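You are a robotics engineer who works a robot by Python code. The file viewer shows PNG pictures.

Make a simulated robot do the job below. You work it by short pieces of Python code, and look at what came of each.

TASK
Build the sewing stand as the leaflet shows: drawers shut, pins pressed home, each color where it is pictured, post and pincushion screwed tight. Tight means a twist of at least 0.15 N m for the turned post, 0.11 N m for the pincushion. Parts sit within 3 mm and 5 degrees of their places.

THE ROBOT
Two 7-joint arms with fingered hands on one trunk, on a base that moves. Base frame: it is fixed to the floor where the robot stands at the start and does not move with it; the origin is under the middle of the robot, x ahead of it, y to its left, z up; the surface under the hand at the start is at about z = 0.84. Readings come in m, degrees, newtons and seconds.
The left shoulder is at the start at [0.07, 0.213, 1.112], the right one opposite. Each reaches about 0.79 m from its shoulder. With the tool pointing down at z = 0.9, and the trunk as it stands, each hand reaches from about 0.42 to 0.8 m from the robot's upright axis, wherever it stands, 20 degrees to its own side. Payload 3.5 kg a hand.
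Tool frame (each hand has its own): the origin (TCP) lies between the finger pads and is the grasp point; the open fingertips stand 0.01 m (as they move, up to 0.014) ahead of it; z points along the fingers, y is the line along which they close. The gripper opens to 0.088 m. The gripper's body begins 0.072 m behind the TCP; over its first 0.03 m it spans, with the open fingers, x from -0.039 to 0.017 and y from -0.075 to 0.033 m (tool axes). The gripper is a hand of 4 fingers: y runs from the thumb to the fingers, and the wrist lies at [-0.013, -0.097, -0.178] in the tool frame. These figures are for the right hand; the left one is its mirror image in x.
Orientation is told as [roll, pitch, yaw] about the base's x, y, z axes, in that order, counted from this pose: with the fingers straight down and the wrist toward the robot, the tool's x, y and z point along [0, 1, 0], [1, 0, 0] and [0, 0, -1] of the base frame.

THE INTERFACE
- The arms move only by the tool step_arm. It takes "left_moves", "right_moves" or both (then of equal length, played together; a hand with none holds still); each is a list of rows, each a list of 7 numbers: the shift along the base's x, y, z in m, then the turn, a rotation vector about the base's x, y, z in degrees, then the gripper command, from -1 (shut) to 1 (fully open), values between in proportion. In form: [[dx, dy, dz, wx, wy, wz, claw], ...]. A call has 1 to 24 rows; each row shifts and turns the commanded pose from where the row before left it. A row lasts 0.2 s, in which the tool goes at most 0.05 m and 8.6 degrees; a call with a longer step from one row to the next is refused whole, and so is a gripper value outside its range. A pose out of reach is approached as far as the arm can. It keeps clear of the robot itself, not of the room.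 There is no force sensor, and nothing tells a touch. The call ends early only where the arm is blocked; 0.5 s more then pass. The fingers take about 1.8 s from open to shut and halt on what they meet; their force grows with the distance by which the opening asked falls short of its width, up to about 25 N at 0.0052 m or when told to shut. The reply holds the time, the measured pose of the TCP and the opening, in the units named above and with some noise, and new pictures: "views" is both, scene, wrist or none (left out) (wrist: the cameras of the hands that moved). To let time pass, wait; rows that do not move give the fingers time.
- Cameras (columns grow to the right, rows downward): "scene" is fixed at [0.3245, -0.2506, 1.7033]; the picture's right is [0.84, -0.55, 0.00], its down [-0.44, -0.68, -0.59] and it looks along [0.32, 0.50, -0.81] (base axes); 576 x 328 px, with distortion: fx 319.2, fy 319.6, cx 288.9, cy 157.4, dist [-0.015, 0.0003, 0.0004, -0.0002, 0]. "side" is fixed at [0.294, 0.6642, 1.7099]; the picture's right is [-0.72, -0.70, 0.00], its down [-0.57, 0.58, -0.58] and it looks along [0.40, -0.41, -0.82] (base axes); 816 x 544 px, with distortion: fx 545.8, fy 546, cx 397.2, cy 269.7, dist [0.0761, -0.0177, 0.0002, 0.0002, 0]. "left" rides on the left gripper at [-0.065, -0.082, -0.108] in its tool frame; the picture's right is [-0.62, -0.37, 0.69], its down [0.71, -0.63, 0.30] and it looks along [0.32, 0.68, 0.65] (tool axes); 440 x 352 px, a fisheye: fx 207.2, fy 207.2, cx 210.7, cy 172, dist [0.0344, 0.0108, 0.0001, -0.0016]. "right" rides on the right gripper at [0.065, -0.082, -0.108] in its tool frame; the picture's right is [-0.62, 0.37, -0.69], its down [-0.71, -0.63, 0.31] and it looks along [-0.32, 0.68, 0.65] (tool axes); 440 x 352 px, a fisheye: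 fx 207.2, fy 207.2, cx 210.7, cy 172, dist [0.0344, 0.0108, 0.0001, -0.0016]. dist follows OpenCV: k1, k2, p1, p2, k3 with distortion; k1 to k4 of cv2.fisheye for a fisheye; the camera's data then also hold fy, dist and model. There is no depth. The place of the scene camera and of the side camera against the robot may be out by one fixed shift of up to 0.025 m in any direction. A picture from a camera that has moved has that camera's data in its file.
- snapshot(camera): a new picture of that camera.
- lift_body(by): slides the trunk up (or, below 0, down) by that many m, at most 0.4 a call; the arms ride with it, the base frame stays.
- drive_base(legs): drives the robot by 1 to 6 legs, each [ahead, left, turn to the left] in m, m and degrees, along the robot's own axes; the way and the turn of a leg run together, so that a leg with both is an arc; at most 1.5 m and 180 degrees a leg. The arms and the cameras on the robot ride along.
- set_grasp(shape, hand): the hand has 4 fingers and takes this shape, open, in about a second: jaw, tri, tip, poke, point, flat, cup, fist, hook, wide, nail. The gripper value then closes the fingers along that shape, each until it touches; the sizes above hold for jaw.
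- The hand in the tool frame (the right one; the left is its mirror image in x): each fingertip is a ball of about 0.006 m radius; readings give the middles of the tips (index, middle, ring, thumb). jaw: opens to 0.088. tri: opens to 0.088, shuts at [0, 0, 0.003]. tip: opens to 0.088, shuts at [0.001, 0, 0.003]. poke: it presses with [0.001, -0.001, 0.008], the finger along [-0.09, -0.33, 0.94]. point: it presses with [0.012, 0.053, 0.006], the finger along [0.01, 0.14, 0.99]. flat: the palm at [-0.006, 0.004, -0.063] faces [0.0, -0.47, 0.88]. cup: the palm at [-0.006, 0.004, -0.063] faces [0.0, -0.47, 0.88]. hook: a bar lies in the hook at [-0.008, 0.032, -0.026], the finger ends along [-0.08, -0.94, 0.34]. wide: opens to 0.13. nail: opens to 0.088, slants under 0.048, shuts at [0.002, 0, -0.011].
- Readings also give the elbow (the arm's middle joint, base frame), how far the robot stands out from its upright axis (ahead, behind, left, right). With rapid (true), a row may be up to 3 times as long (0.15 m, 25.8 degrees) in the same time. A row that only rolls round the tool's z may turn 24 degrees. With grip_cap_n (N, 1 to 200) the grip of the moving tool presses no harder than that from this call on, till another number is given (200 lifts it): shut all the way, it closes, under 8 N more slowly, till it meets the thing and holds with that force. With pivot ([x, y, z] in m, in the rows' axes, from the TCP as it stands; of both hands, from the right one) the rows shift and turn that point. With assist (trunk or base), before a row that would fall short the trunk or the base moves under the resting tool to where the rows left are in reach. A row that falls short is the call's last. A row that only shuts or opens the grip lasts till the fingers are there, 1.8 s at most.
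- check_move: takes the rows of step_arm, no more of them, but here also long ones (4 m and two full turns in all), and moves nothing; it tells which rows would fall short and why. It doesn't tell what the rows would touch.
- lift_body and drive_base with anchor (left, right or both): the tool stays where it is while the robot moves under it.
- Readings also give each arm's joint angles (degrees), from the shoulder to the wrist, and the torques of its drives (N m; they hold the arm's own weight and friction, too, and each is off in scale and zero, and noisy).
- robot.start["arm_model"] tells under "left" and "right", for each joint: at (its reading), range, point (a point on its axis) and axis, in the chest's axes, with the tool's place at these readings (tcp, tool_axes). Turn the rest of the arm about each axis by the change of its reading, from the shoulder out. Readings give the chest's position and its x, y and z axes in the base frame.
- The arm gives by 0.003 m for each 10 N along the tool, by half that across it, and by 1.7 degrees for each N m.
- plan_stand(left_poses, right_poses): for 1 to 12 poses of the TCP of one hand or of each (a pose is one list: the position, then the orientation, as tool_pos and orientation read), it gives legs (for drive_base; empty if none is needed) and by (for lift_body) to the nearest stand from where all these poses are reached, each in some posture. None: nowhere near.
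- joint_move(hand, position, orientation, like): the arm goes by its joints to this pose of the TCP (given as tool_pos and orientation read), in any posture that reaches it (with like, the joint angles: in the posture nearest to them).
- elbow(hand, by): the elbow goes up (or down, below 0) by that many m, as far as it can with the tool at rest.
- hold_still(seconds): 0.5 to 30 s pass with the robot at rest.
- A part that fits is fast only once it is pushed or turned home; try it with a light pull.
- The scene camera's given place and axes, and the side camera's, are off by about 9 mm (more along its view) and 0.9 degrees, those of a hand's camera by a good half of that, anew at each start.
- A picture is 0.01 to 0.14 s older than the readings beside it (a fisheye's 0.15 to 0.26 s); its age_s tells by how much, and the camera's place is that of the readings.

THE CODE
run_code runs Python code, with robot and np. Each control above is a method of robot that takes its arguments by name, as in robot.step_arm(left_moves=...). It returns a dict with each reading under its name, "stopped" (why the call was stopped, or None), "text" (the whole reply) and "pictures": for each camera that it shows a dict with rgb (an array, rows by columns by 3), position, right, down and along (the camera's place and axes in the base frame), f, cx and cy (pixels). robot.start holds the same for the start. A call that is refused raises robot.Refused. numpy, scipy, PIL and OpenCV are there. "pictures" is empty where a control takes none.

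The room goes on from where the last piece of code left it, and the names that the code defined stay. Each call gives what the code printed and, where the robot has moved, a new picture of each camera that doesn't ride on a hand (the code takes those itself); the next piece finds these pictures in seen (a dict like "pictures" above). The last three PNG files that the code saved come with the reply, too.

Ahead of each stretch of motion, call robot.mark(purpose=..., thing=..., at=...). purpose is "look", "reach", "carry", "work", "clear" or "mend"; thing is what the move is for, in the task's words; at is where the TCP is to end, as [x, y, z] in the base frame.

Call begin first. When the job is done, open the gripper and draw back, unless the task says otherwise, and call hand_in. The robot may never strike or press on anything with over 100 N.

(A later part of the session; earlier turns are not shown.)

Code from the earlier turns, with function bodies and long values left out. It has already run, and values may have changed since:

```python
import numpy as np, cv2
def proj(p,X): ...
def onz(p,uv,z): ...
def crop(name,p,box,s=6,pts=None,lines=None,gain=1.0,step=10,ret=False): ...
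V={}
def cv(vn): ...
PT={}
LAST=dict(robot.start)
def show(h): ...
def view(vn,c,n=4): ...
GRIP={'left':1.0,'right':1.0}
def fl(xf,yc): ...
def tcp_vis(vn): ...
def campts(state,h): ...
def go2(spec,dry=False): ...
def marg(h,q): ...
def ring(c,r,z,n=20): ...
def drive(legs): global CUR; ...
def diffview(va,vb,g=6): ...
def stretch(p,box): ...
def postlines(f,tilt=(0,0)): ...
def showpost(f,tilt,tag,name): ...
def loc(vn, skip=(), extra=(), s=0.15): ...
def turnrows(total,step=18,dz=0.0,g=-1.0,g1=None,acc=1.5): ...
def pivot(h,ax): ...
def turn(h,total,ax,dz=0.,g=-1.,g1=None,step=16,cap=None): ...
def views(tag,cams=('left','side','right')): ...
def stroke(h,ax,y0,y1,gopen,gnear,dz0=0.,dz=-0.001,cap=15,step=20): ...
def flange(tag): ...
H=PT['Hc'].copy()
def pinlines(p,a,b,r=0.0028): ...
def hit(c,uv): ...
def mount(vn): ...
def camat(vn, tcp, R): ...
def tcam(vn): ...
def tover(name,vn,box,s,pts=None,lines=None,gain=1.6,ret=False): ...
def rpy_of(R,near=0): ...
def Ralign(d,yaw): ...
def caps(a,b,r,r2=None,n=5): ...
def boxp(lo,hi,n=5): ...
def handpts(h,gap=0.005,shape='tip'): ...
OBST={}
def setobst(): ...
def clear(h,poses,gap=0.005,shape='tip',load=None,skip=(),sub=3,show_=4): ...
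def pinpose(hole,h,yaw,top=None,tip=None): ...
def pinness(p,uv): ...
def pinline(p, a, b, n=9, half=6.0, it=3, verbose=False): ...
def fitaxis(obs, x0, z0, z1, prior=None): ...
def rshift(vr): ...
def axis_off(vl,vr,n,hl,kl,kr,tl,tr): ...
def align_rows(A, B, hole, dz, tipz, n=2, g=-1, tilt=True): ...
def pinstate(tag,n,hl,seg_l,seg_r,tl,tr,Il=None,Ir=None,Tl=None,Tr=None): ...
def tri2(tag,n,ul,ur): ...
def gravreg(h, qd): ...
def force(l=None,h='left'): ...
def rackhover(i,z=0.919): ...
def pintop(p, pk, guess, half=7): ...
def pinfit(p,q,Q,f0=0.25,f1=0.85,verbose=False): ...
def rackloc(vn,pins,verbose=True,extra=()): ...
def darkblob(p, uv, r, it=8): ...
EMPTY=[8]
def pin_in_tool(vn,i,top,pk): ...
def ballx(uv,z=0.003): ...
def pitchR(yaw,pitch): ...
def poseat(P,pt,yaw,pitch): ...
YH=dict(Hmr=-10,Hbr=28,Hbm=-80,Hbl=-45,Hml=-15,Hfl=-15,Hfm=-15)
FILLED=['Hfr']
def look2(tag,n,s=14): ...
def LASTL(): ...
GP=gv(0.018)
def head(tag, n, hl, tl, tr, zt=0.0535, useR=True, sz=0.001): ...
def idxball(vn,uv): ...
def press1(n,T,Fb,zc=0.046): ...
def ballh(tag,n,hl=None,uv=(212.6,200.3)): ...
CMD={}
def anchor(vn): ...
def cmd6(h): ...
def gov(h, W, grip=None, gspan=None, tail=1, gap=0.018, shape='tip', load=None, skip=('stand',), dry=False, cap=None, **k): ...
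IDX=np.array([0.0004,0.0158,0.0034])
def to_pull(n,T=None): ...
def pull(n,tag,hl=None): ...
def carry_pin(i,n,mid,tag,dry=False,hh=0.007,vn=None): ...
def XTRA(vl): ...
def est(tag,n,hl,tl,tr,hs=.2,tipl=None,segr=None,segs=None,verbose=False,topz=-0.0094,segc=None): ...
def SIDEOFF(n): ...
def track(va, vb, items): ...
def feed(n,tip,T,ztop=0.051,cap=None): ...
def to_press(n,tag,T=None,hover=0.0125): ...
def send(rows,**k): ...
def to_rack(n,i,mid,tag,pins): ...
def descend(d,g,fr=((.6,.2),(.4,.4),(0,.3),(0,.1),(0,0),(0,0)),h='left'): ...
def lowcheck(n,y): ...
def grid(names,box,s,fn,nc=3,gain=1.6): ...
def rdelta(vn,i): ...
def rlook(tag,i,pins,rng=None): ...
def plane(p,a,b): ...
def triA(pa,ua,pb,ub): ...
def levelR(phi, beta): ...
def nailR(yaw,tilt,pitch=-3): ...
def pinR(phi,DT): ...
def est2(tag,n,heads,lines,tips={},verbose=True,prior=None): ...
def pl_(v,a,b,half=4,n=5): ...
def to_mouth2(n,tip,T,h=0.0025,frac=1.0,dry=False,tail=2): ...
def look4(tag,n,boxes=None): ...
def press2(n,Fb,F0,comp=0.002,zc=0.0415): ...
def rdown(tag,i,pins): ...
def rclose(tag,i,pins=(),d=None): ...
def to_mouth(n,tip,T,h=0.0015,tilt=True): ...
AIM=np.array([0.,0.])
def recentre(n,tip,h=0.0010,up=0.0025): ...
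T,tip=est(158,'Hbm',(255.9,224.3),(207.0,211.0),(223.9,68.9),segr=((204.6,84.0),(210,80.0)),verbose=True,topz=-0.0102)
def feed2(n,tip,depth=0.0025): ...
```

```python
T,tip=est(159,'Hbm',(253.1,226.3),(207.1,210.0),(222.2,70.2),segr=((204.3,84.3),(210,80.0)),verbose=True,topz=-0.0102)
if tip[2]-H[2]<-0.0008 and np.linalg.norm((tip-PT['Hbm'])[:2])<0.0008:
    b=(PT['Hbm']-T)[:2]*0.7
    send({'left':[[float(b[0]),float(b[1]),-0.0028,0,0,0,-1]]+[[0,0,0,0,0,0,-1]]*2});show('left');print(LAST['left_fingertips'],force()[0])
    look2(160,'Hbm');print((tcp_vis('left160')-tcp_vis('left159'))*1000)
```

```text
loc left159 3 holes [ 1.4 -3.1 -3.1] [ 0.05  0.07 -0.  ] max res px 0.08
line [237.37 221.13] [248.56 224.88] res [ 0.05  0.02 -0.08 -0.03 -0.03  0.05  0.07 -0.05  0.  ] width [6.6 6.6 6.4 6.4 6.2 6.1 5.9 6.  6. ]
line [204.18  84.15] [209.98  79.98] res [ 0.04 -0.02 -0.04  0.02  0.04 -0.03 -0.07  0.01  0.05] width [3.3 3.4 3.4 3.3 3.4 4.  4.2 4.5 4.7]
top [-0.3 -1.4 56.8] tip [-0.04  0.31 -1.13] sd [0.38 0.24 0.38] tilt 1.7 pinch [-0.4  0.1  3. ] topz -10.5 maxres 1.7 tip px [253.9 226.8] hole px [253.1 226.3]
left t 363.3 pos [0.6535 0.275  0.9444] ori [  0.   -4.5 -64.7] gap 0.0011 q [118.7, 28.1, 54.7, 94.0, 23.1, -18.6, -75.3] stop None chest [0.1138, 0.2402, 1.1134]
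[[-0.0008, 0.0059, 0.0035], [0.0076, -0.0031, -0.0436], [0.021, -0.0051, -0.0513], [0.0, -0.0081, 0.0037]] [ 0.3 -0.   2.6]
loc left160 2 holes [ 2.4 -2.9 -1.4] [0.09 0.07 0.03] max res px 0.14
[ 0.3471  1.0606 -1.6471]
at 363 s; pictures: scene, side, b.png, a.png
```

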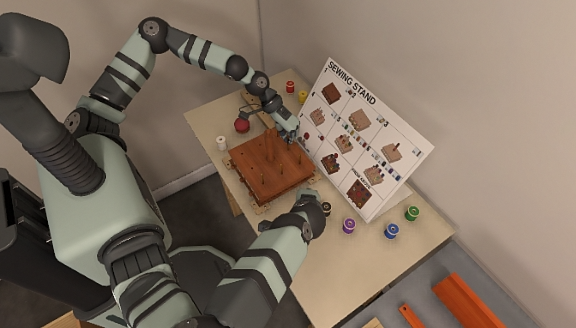

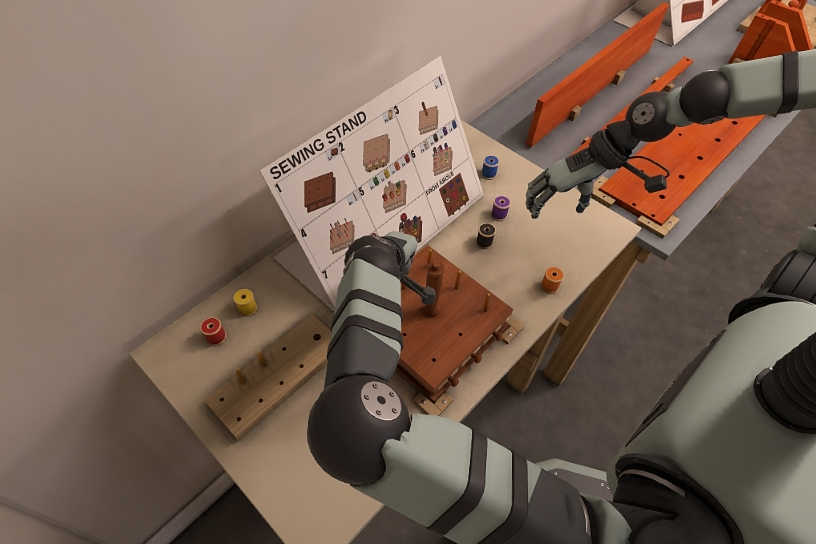

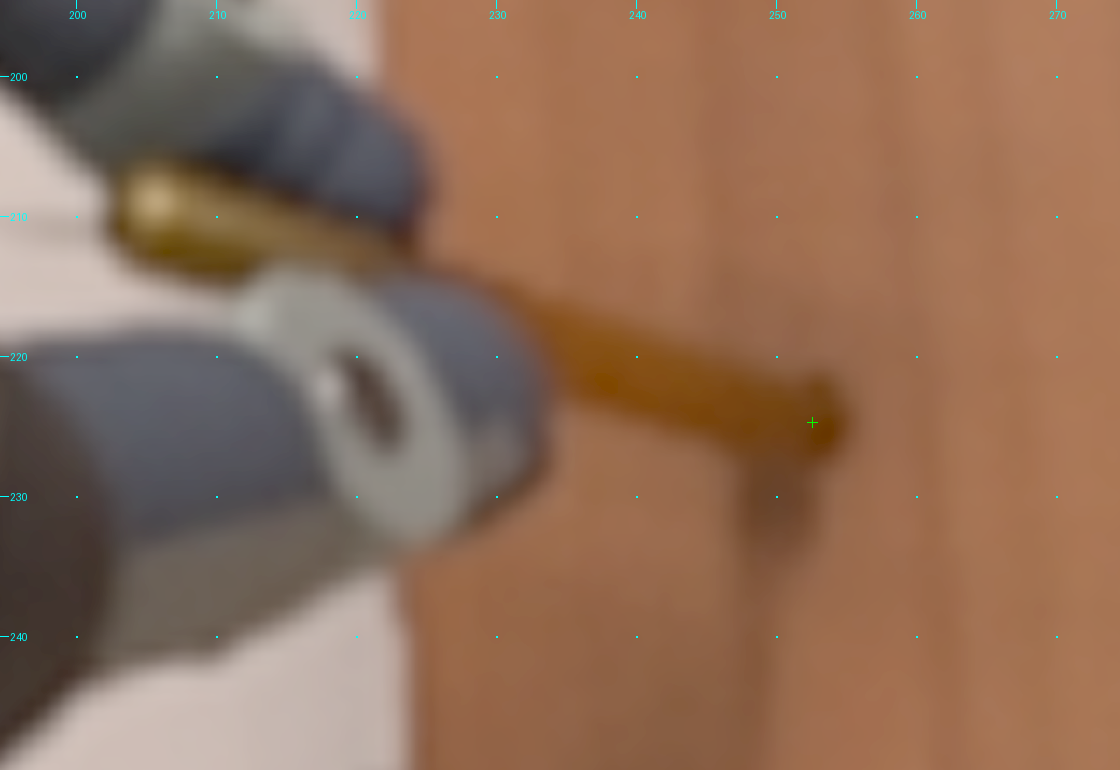

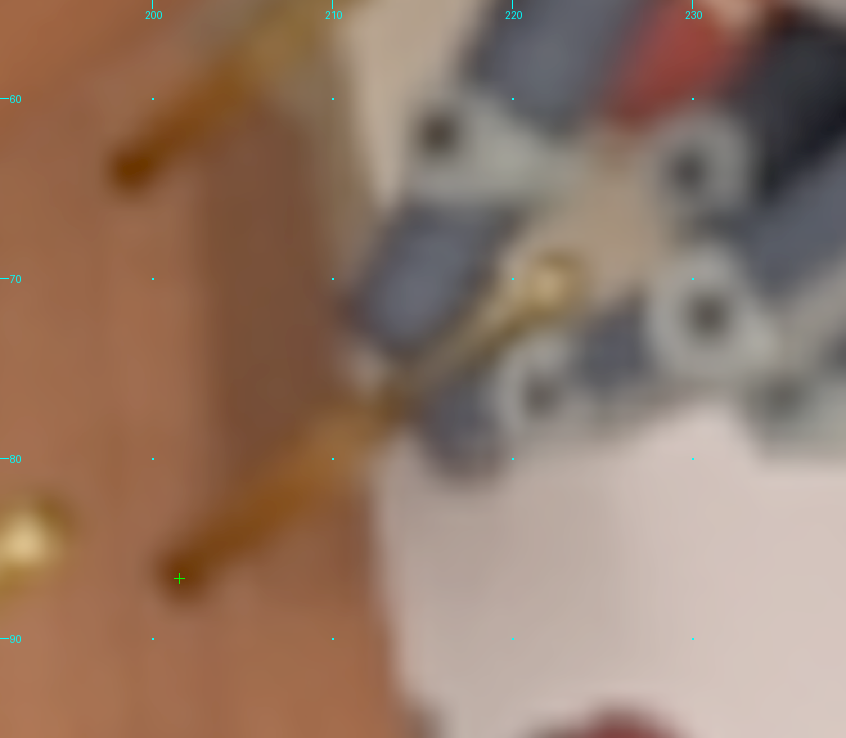

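```python
send({'left':[[0,0,-0.0023,0,0,0,-1]]+[[0,0,0,0,0,0,-1]]});show('left');print(LAST['left_fingertips'],force()[0])
views(161,('left','right'));loc('left161',skip=('Hc','Hbm',*FILLED));anchor('left161')
grid(['right160','right161'],(195,60,230,92),20,'c.png',nc=2)
def to_press(n,tag,T=None,hover=0.0125):
    T=PT[n]+np.r_[AIM,0.0545] if T is None else T
    s=cmd6('left');e=poseat(T+[0,0,hover],IDX,YH[n],-12)
    robot.mark(purpose='reach',thing='pin (to press it home)',at=[round(float(v),3) for v in e[:3]])
    send({'left':[[0,0,0,0,0,0,GP]]})
    gov('left',[s+[0,0,(e[2]-s[2])*0.85,0,0,0],e],v=0.014,w=4,rad=0.006,acc=1.5,tail=2)
    look2(tag,n)
    crop('b.png',V['left%d'%tag],(195,185,275,245),14,gain=1.8,pts=proj(cv('left%d'%tag),PT[n]))
to_press('Hbm',162)
```

```text
left t 363.8 pos [0.6541 0.2745 0.9422] ori [  0.   -4.4 -65. ] gap 0.0001 q [118.5, 28.2, 54.7, 94.2, 22.9, -18.3, -75.4] stop None chest [0.113, 0.241, 1.1132]
[[-0.0008, 0.0059, 0.0035], [0.0076, -0.0031, -0.0436], [0.021, -0.0051, -0.0513], [-0.0011, -0.0065, 0.0035]] [ 0.2 -0.2  4.2]
loc left161 2 holes [-1.  -3.7 -1.9] [ 0.04  0.02 -0.01] max res px 0.06
clear [('post', 27, 0.0, [-0.02, -0.027, -0.072]), ('Pbl', 28, 5.0, [0.0, -0.024, -0.01]), ('Pbr', 31, 0.0, [0.0, 0.029, -0.01]), ('stud', 34, 4.0, [-0.02, -0.003, -0.072])]
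left t 366.9 pos [0.6465 0.2897 0.963 ] ori [  0.1 -12.3 -64.8] gap 0.0171 q [118.8, 37.5, 56.6, 100.6, 19.3, -16.0, -78.2] stop None chest [0.1137, 0.24, 1.1124]
loc left162 3 holes [ 1.8 -3.3 -1.6] [-0.01  0.03 -0.05] max res px 0.16
at 367 s; pictures: scene, side, c.png, a.png, b.png
```

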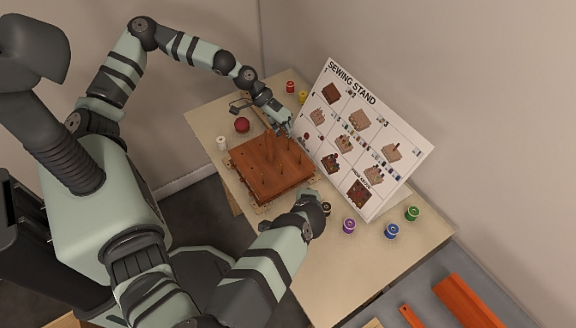

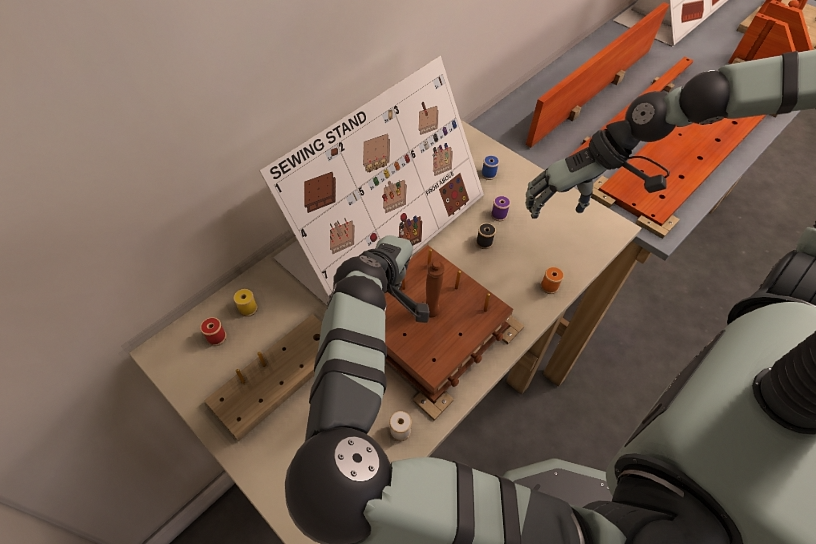

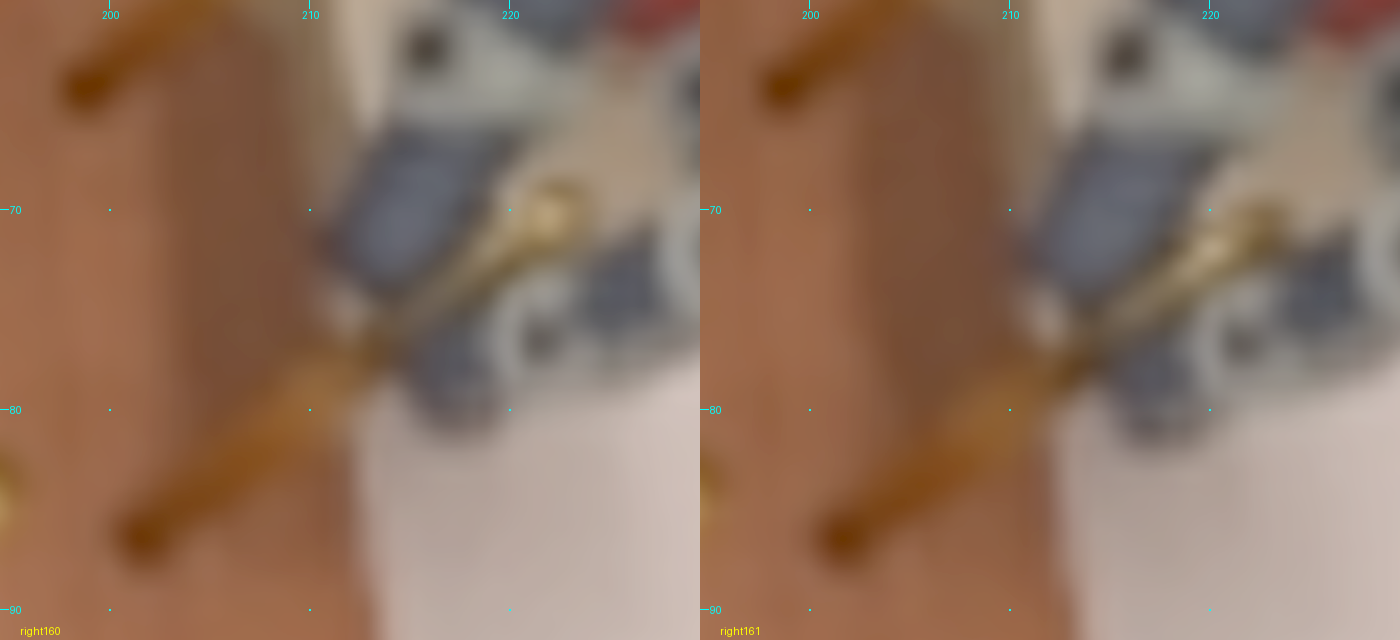

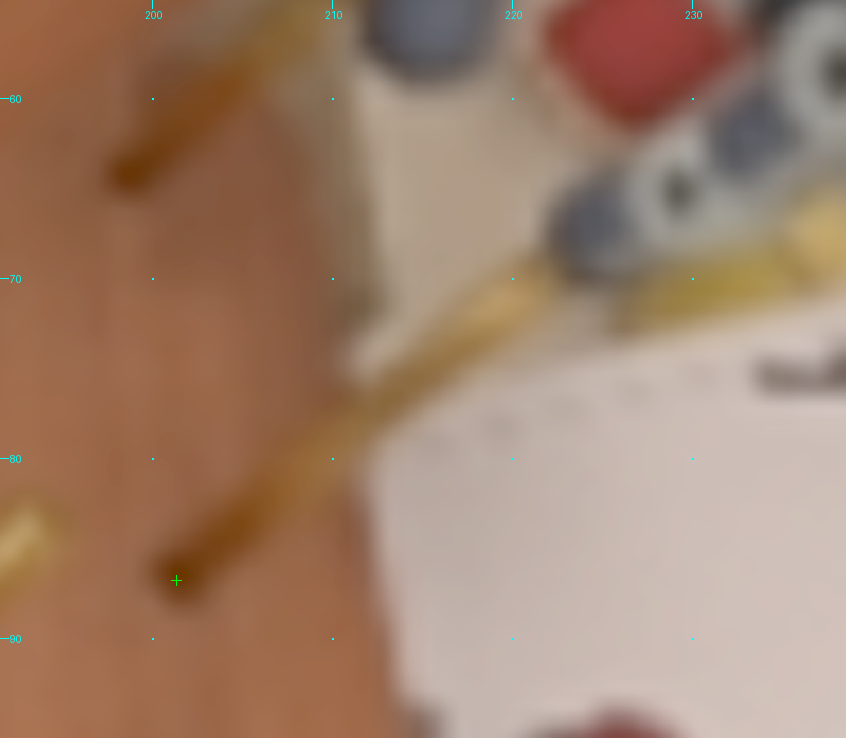

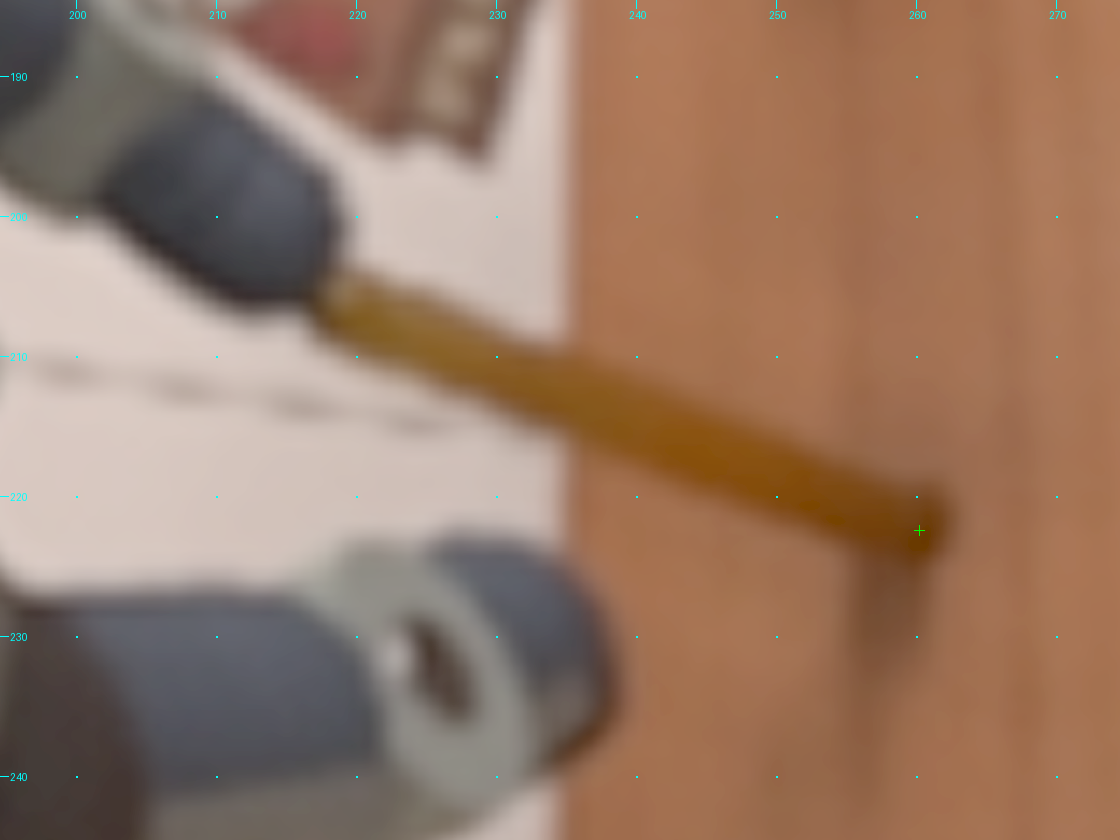

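```python
T=head(162,'Hbm',(260.1,222.2),(219.3,206.8),(221.3,70.4),zt=0.0545);anchor('left162')
Fb=idxball('left162',(212.7,200.6));print(((Fb-PT['Hbm'])*1000).round(1),force()[0])
```

```text
loc left162 4 holes [ 1.8 -3.3 -1.6] [-0.03  0.03 -0.06] max res px 0.16
head [ 1.3  2.4 54. ] res [ 0.6  0.   1.5 -0.3 -0.5] in tool [ 2.7 13.3 12.9]
[-0.7  1.4 63.7] [-0.1  0.4  0.5]
at 367 s; pictures: none, as the robot has not moved
```

```python
def press3(n,T,Fb,zc=0.0412,comp=0.002):
    lat=(T-Fb)[:2];gap=Fb[2]-T[2]-0.0085;tot=Fb[2]-PT[n][2]-zc;rest=tot-gap-0.002
    back=(PT[n]-T)[:2];ty=CMD['left'][1][:2,1]
    rows=[[*lat,0.0],[0,0,-gap-0.002]]+[[*(back*b-ty*comp*f),-rest*f] for f,b in((.15,.6),(.25,.4),(.3,0),(.3,0),(0,0),(0,0))]
    robot.mark(purpose='work',thing='pin (press home)',at=[round(float(v),3) for v in PT[n]+[0,0,0.055]])
    send({'left':[[float(v) for v in r]+[0,0,0,GP] for r in rows]},grip_cap_n=25);show('left');print((lat*1000).round(1),gap.round(4),LAST['left_fingertips'],force()[0])
press3('Hbm',T-[0.0003,0.0002,0],Fb)
look2(163,'Hbm');crop('b.png',V['left163'],(195,185,275,245),14,gain=1.8,pts=proj(cv('left163'),PT['Hbm']))
b=ballh(163,'Hbm',None,(211.8,200))
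```

```text
left t 368.8 pos [0.6466 0.2864 0.9532] ori [  0.5 -13.7 -65. ] gap 0.0176 q [116.8, 37.5, 56.0, 100.5, 16.7, -14.4, -79.5] stop None chest [0.1104, 0.241, 1.1123]
[1.7 0.8] 0.0012 [[0.0001, 0.0163, 0.0035], [0.0071, -0.0028, -0.04], [0.0216, -0.0059, -0.0466], [0.0005, -0.0163, 0.0028]] [ 0.6 -1.4 16.8]
loc left163 2 holes [ 0.5 -3.9 -0.6] [ 0.02  0.01 -0.04] max res px 0.03
fingertip [ 1.  -2.5 53.6]
at 369 s; pictures: scene, side, a.png, b.png
```

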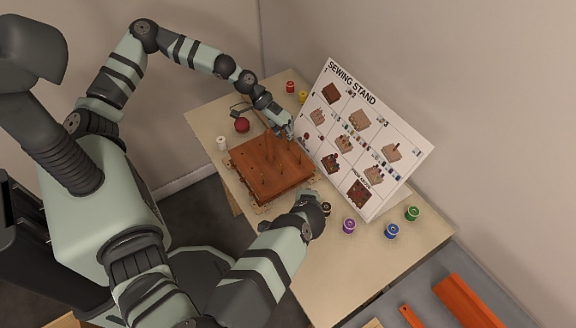

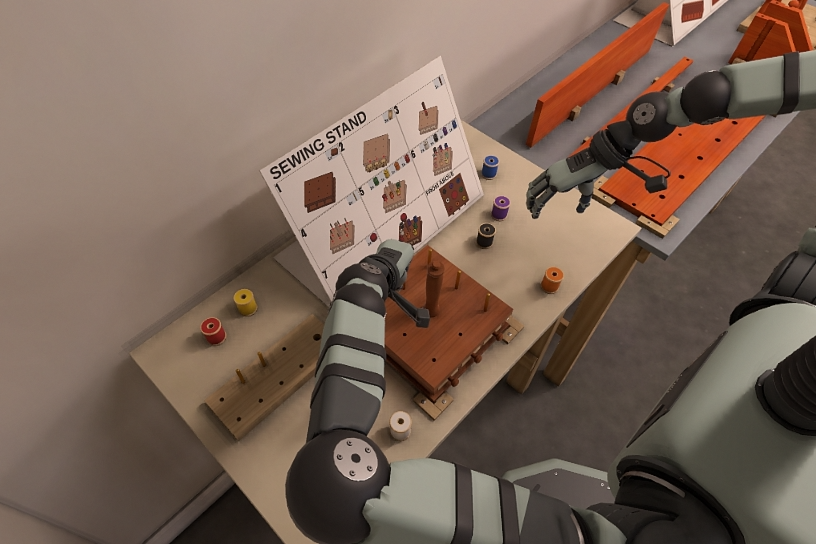

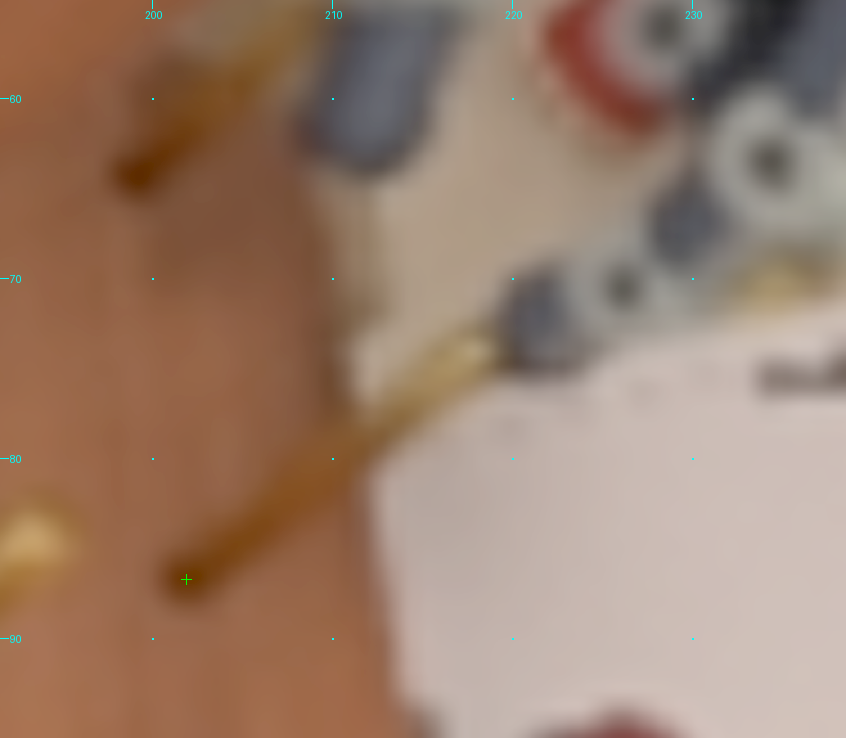

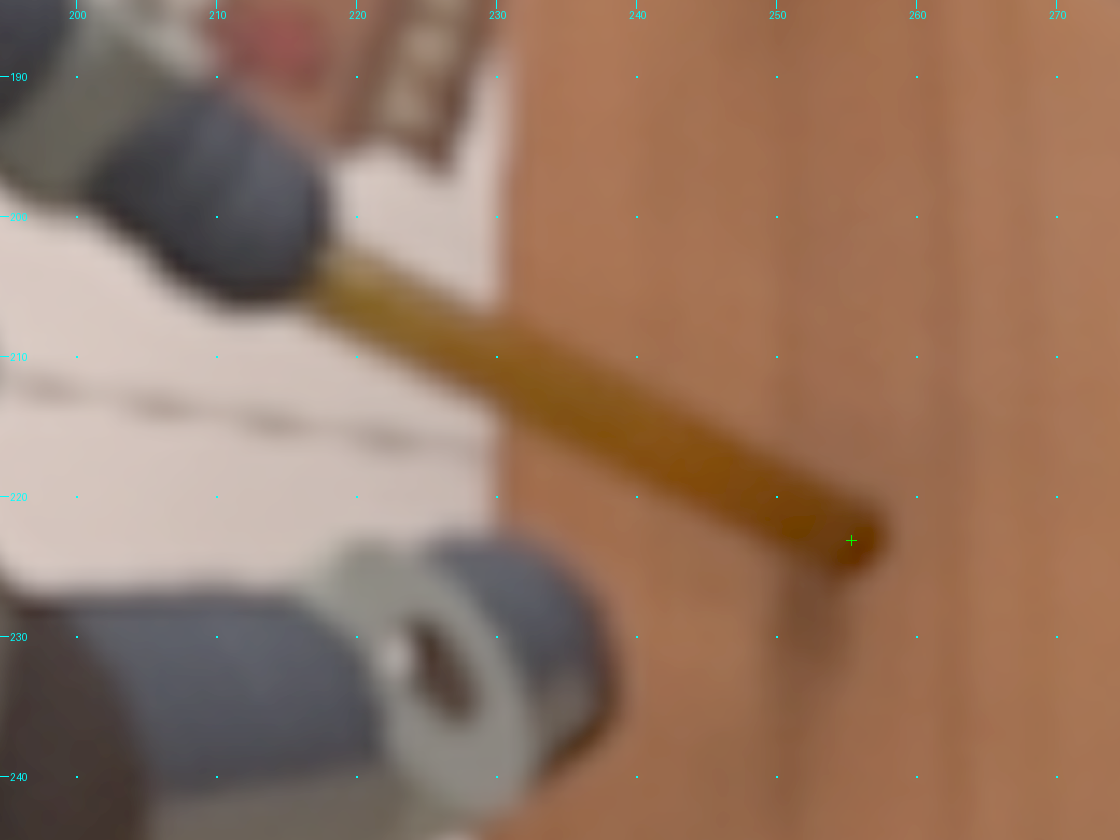

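```python
send({'left':[[-0.0003,0.0015,-0.003,0,0,0,GP],[0,0,0,0,0,0,GP],[0,0,0,0,0,0,GP]]});print(force()[0])
views(164,('left','right'));loc('left164',skip=('Hc','Hbm',*FILLED));b=ballh(164,'Hbm',None,(211.8,200))
crop('c.png',V['right164'],(192,55,238,96),18,gain=1.6)
to_pull('Hbm',PT['Hbm']+np.array([0.0003,0,0.047]))
pull('Hbm',165)
```

```text
[ 0.9 -1.6 20.9]
loc left164 2 holes [ 1.3 -3.6 -1.7] [0.06 0.06 0.01] max res px 0.1
fingertip [ 1.5 -1.5 53.6]
clear [('Pbl', 14, 0.0, [0.0, -0.028, -0.03]), ('post', 26, 0.0, [-0.02, 0.009, -0.081]), ('Pbr', 30, 7.0, [0.0, 0.031, -0.016]), ('stud', 33, 4.3, [-0.02, -0.015, -0.072])]
left t 372.3 pos [0.6546 0.275  0.94  ] ori [ -0.2  -4.5 -64.9] gap 0.0146 q [118.4, 28.0, 54.6, 93.8, 22.9, -18.8, -75.4] stop None chest [0.1129, 0.2413, 1.1114]
left t 373.4 pos [0.6547 0.2751 0.9397] ori [ -0.2  -4.5 -64.9] gap 0.0013 q [118.4, 28.0, 54.6, 93.8, 22.9, -18.7, -75.4] stop None chest [0.113, 0.2413, 1.1114]
   tips [[-0.001, 0.0061, 0.0045], [0.007, -0.0038, -0.0421], [0.0213, -0.0056, -0.0477], [0.0, -0.009, 0.0032]]
pull [ 0.1 -0.1 -3.4] [[-0.0022, 0.0063, 0.0043], [0.0071, -0.0032, -0.0441], [0.0209, -0.0054, -0.0516], [0.0, -0.009, 0.0032]]
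at 374 s; pictures: scene, side, c.png, b.png, a.png
```

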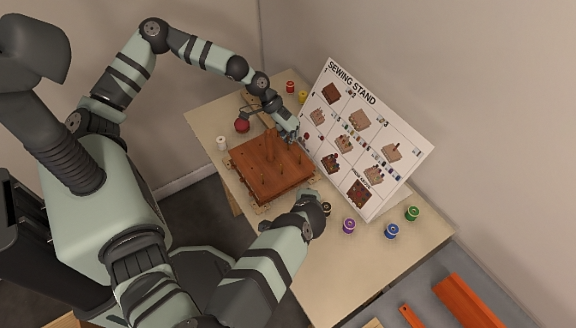

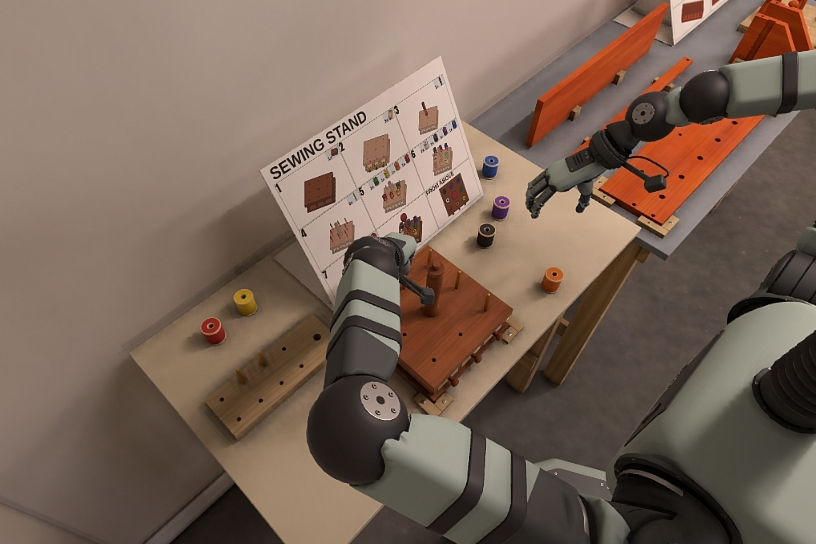

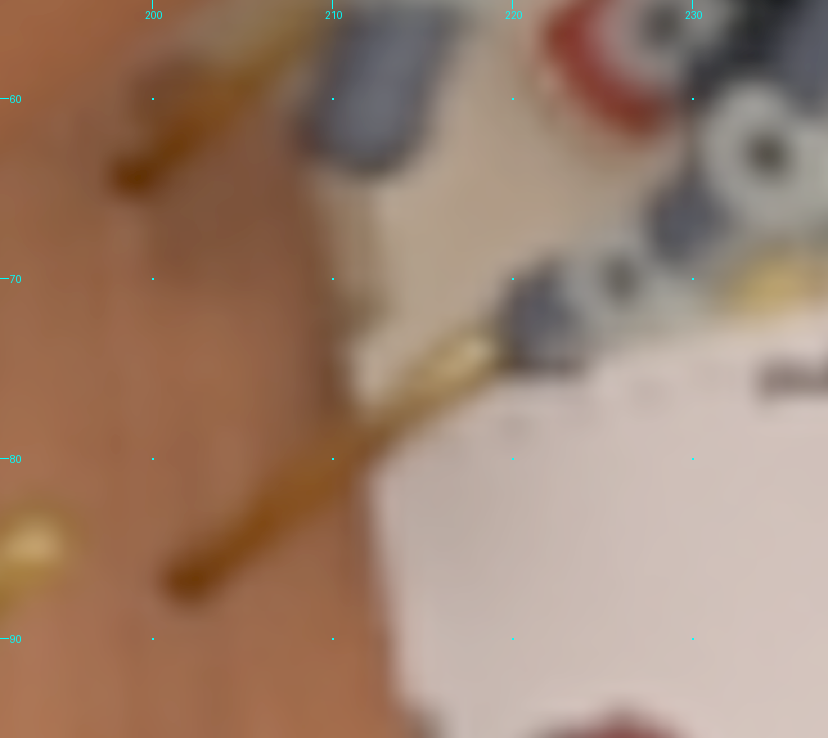

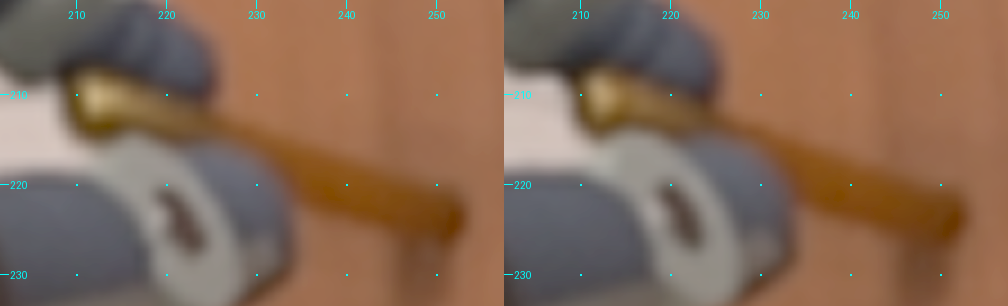

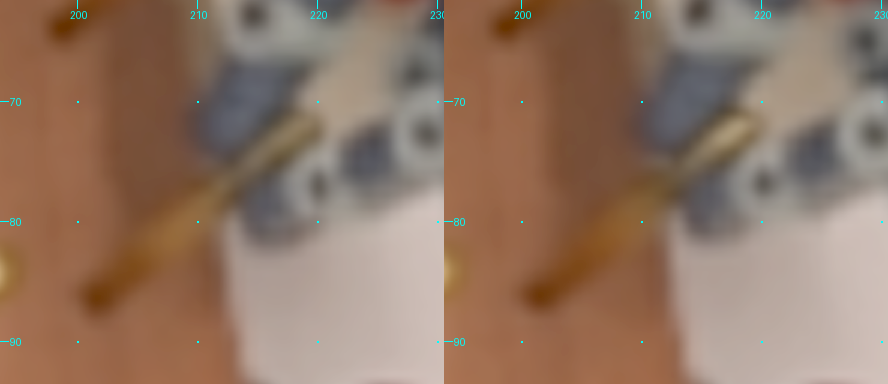

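```python
def descend(d,g,fr=((.6,.2),(.4,.33),(0,.27),(0,.2),(0,0),(0,0)),h='left'):
    send({h:[[float(d[0]*a),float(d[1]*a),float(d[2]*b),0,0,0,g] for a,b in fr]});show(h)
if 4 not in EMPTY: EMPTY.append(4)
OBST.pop('Q4',None)
to_rack('Hbm',3,[(0.665,0.33,1.005,.2),(0.70,0.45,0.995,.75)],167,[]);rdelta('left167',3)
for n in('Hfm','Hfl'):
    for y in(-40,-15): print(n,y,end=' ');lowcheck(n,y)
```

```text
clear [('Q2', 21, 13.0, [0.033, -0.001, -0.01]), ('post', 26, 0.0, [-0.02, -0.027, -0.072]), ('Pbl', 29, 0.0, [0.0, -0.028, -0.03]), ('Pbr', 31, 0.0, [0.0, 0.028, -0.01])]
left t 379.5 pos [0.7316 0.5311 0.9182] ori [ 0.1 -4.6 -0.1] gap 0.0134 q [122.0, 44.1, 44.7, 90.5, 38.0, 7.4, -44.2] stop None chest [0.1128, 0.2407, 1.1112]
rackloc [ 0.7  0.2 -3.2] [-0.11  0.04 -0.08] sd [0.29 0.29 0.25] {'q8': [-0.1, -0.1], 'q7': [-0.2, -0.1], 'q6': [-0.1, -0.2], 'q5': [0.0, 0.2], 'q1': [0.3, 0.8], 'q4': [0.0, -0.0], 'big': [0.4, 0.0]} vis [0.7292 0.5301 0.9203] read [0.7316 0.5311 0.9182]
pin in tool [ 1.41 -3.69 26.13]
Hfm -40 clear [('post', 4, 0.0, [0.033, 0.037, -0.01]), ('stud', 12, 0.0, [0.033, 0.037, -0.01]), ('Pfr', 38, 0.0, [0.0, 0.029, -0.01]), ('Pmr', 52, 0.0, [0.0, 0.032, -0.022])]
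Hfm -15 clear [('post', 14, 0.0, [0.0, 0.035, -0.033]), ('stud', 21, 0.0, [0.0, 0.035, -0.033]), ('Pfr', 51, 0.0, [0.0, 0.026, -0.007]), ('Pmr', 57, 0.0, [0.0, 0.032, -0.022])]
Hfl -40 clear [('post', 38, 0.0, [0.0, 0.035, -0.033]), ('stud', 46, 0.0, [0.0, 0.035, -0.033]), ('Pbl', 80, 0.0, [0.033, 0.037, -0.01]), ('Swhite', 86, 2.0, [0.0, -0.018, -0.002])]
Hfl -15 clear [('post', 44, 0.0, [0.0, 0.035, -0.033]), ('stud', 52, 0.0, [0.0, 0.035, -0.033]), ('Pbl', 88, 0.0, [0.033, 0.037, -0.01]), ('Swhite', 88, 0.0, [0.033, -0.012, -0.01])]
at 380 s; pictures: scene, side, a.png
```

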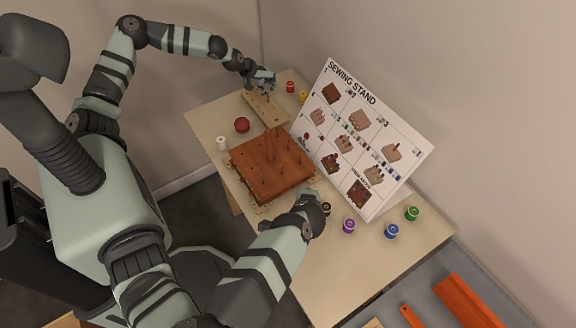

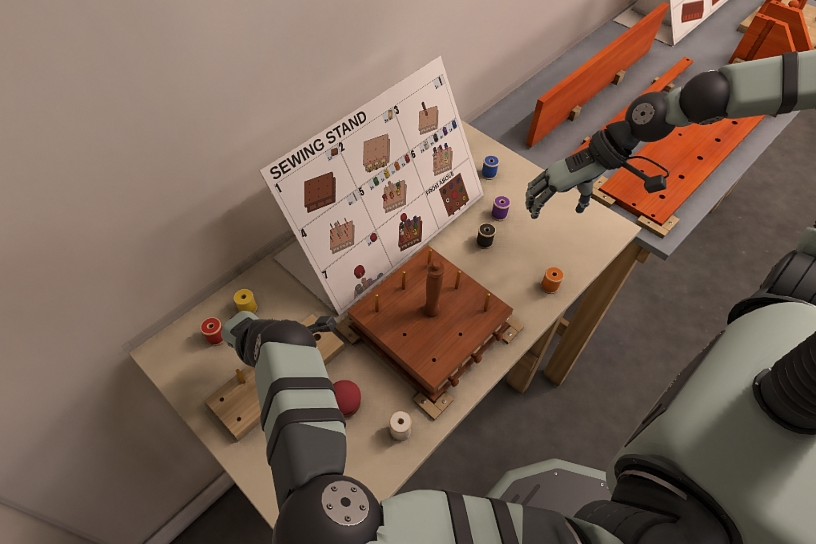

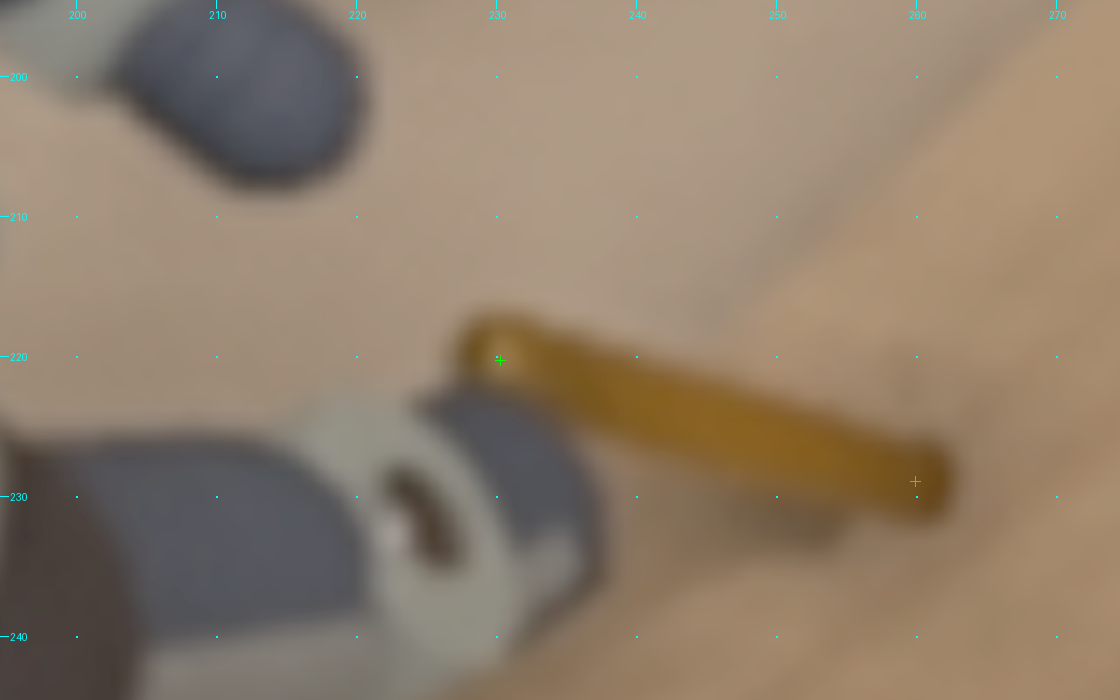

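```python
def rdown(tag,i,pins):
    d=rdelta('left%d'%tag,i)+[0,0,0.0022];print((d*1000).round(1));anchor('left%d'%tag)
    descend(d,GRIP['left']);rlook(tag+1,i,pins);d=rdelta('left%d'%(tag+1),i)
    p=cv('left%d'%(tag+1));pk,top,con=pinfit(p,PT['q%d'%i],PT['Q%d'%i],0.25,0.85);lean=(onz(p,top+[-0.6,-0.15],0.9051)-PT['Q%d'%i]);print('lean',(lean*1000).round(1))
    d=d+lean*0.7;print((d*1000).round(1));return d
def rfine(tag,i,d):
    g=GRIP['left'];send({'left':[[float(d[0]),float(d[1]),min(float(d[2]),-0.0028),0,0,0,g],[0,0,0,0,0,0,g],[0,0,0,0,0,0,g]]})
    rlook(tag,i,[]);d=rdelta('left%d'%tag,i)
    p=cv('left%d'%tag);pk,top,con=pinfit(p,PT['q%d'%i],PT['Q%d'%i],0.25,0.85);lean=(onz(p,top+[-0.6,-0.15],0.9051)-PT['Q%d'%i]);d=d+lean*0.7;print('lean',(lean*1000).round(1),'left over',(d*1000).round(1))
    if abs(d[1])<0.0006 and abs(d[0])<0.0015:
        anchor('left%d'%tag);send({'left':[[0,0,0,0,0,0,-1],[0,0,0,0,0,0,-1]]},grip_cap_n=3);show('left');print(LAST['left_fingertips'])
        views(tag+1,('left',));rackloc('left%d'%(tag+1),[])
        grid(['left119','left%d'%(tag+1),'left155','left110'],(198,196,250,232),13,'a.png',nc=2)
d=rdown(167,3,[])
if np.abs(d[:2]).max()<0.003: rfine(169,3,d)
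```

```text
pin in tool [ 1.41 -3.69 26.13]
[ -1.6   0.8 -21.1]
left t 380.9 pos [0.729  0.5334 0.8987] ori [ 0.1 -4.6 -0.1] gap 0.0134 q [119.2, 45.1, 45.4, 91.1, 36.6, 9.7, -45.2] stop None chest [0.1138, 0.2407, 1.1104]
rackloc [ 1.  -1.2 -3.7] [-0.11 -0.01 -0.1 ] sd [0.25 0.26 0.21] {'q8': [-0.1, -0.1], 'q7': [-0.1, -0.2], 'q6': [-0.1, -0.1], 'q5': [0.1, 0.2], 'q1': [0.0, 0.5], 'q4': [-0.0, 0.0], 'big': [0.3, -0.0]} vis [0.7269 0.5307 0.9008] read [0.729  0.5334 0.8987]
pin in tool [0.81 0.15 6.88]
lean [ 0.1 -0.1  0. ]
[ 0.7  0.1 -3.8]
rackloc [ 1.3 -1.3 -4.3] [-0.07 -0.01 -0.05] sd [0.24 0.23 0.19] {'q8': [-0.1, -0.0], 'q7': [-0.0, -0.2], 'q6': [-0.0, -0.1], 'q5': [0.0, 0.1], 'q1': [0.0, 0.3], 'q4': [0.0, -0.0], 'big': [0.2, 0.1]} vis [0.7278 0.5305 0.8963] read [0.7304 0.5338 0.8933]
pin in tool [ 1.07 -0.44  2.27]
lean [-0.2 -0.3  0. ] left over [-0.5  0.1  0.7]
left t 382.8 pos [0.7303 0.5338 0.8938] ori [ 0.1 -4.6 -0.1] gap 0.0 q [118.6, 44.9, 45.3, 90.7, 36.1, 9.8, -45.3] stop None chest [0.1137, 0.2407, 1.1104]
[[-0.0007, 0.004, 0.0039], [0.0067, -0.0029, -0.0429], [0.0204, -0.0063, -0.0482], [0.0006, -0.0107, 0.0024]]
rackloc [ 1.1 -1.4 -4.2] [-0.07  0.02 -0.05] sd [0.24 0.23 0.19] {'q8': [-0.1, -0.0], 'q7': [-0.1, -0.2], 'q6': [-0.1, -0.1], 'q5': [-0.0, 0.1], 'q1': [0.1, 0.7], 'q4': [-0.0, -0.0], 'big': [0.3, 0.1]} vis [0.7279 0.5305 0.8969] read [0.7303 0.5338 0.8938]
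at 383 s; pictures: scene, side, a.png
```

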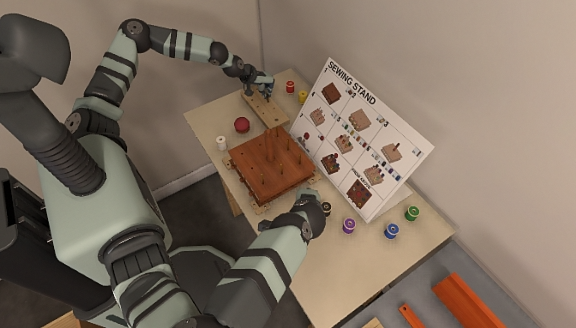

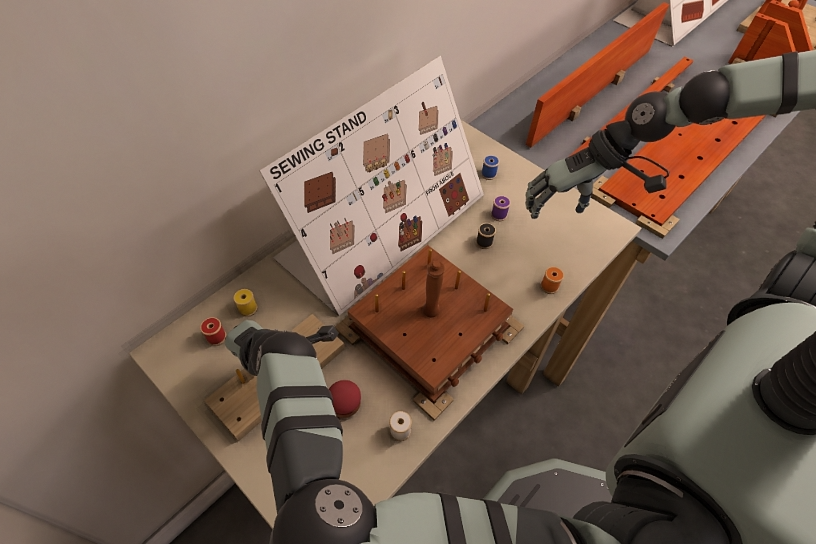

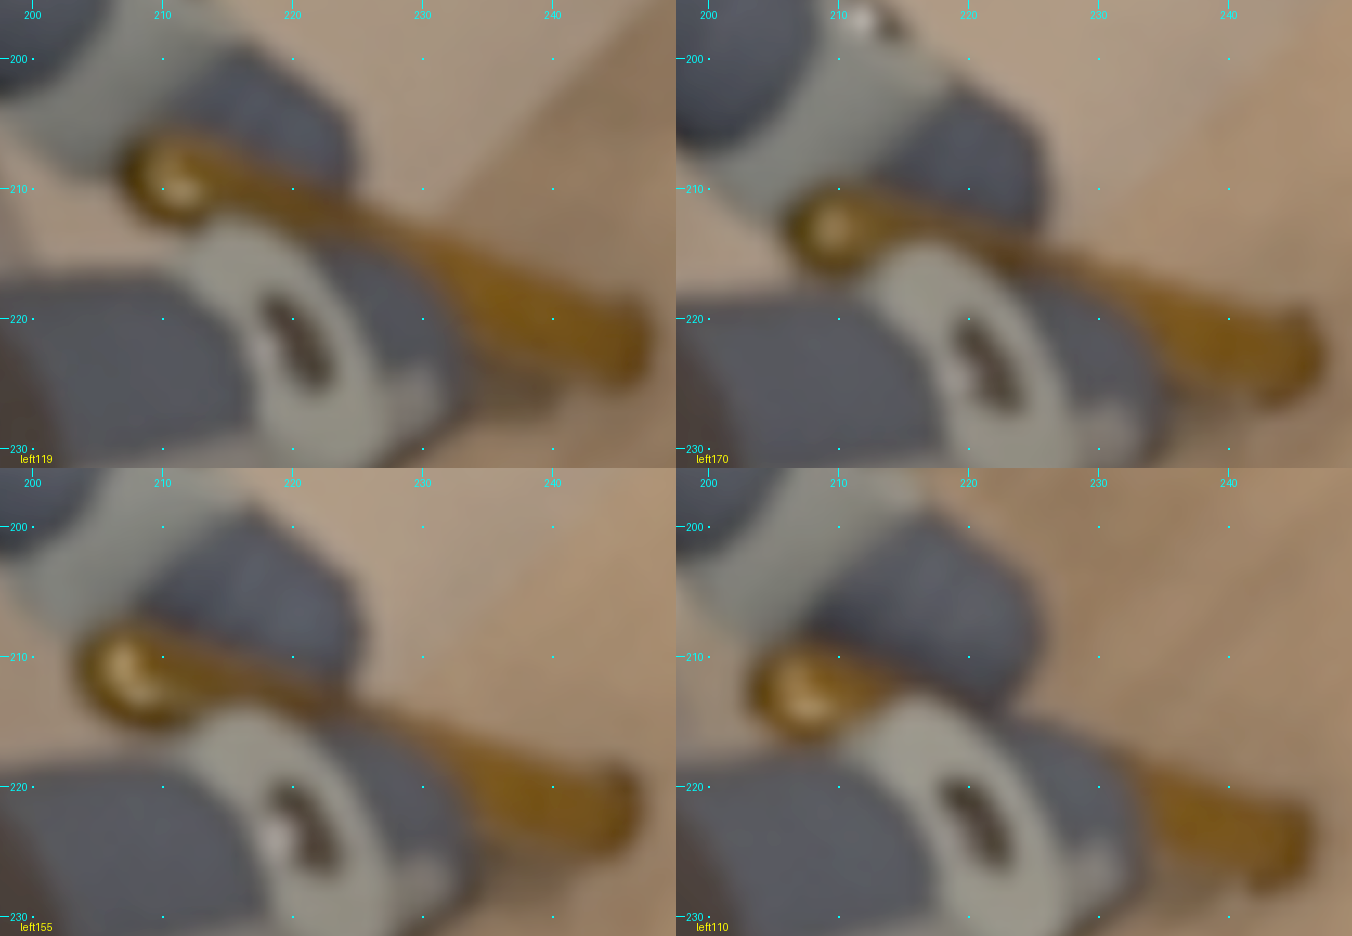

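```python
YH['Hfm']=-12
carry_pin(3,'Hfm',[(0.67,0.48,0.985,.2),(0.525,0.36,0.995,.9)],171,vn='left170',hh=0.007)
view('side171','side',8)
```

```text
clear [('Q2', 12, 0.0, [0.033, -0.001, -0.01]), ('post', 14, 11.3, [0.0, 0.032, -0.033]), ('stud', 22, 11.0, [0.0, 0.032, -0.033]), ('cushion', 49, 5.7, [0.001, -0.004, 0.048])]
17 every row is in reach
left fingertips at the last pose, as n
left t 386.5 pos [0.5219 0.2767 0.9546] ori [ -0.3  -4.2 -11.8] gap 0.0 q [136.7, 14.0, 63.0, 135.3, 60.0, 17.1, 16.6] stop None chest [0.1127, 0.24, 1.1115]
[[-0.0014, 0.0046, 0.0044], [0.0072, -0.0029, -0.0453], [0.0204, -0.0047, -0.0516], [-0.0006, -0.009, 0.0026]]
no holes in left171
at 386 s; pictures: scene, side, b.png, a.png
```

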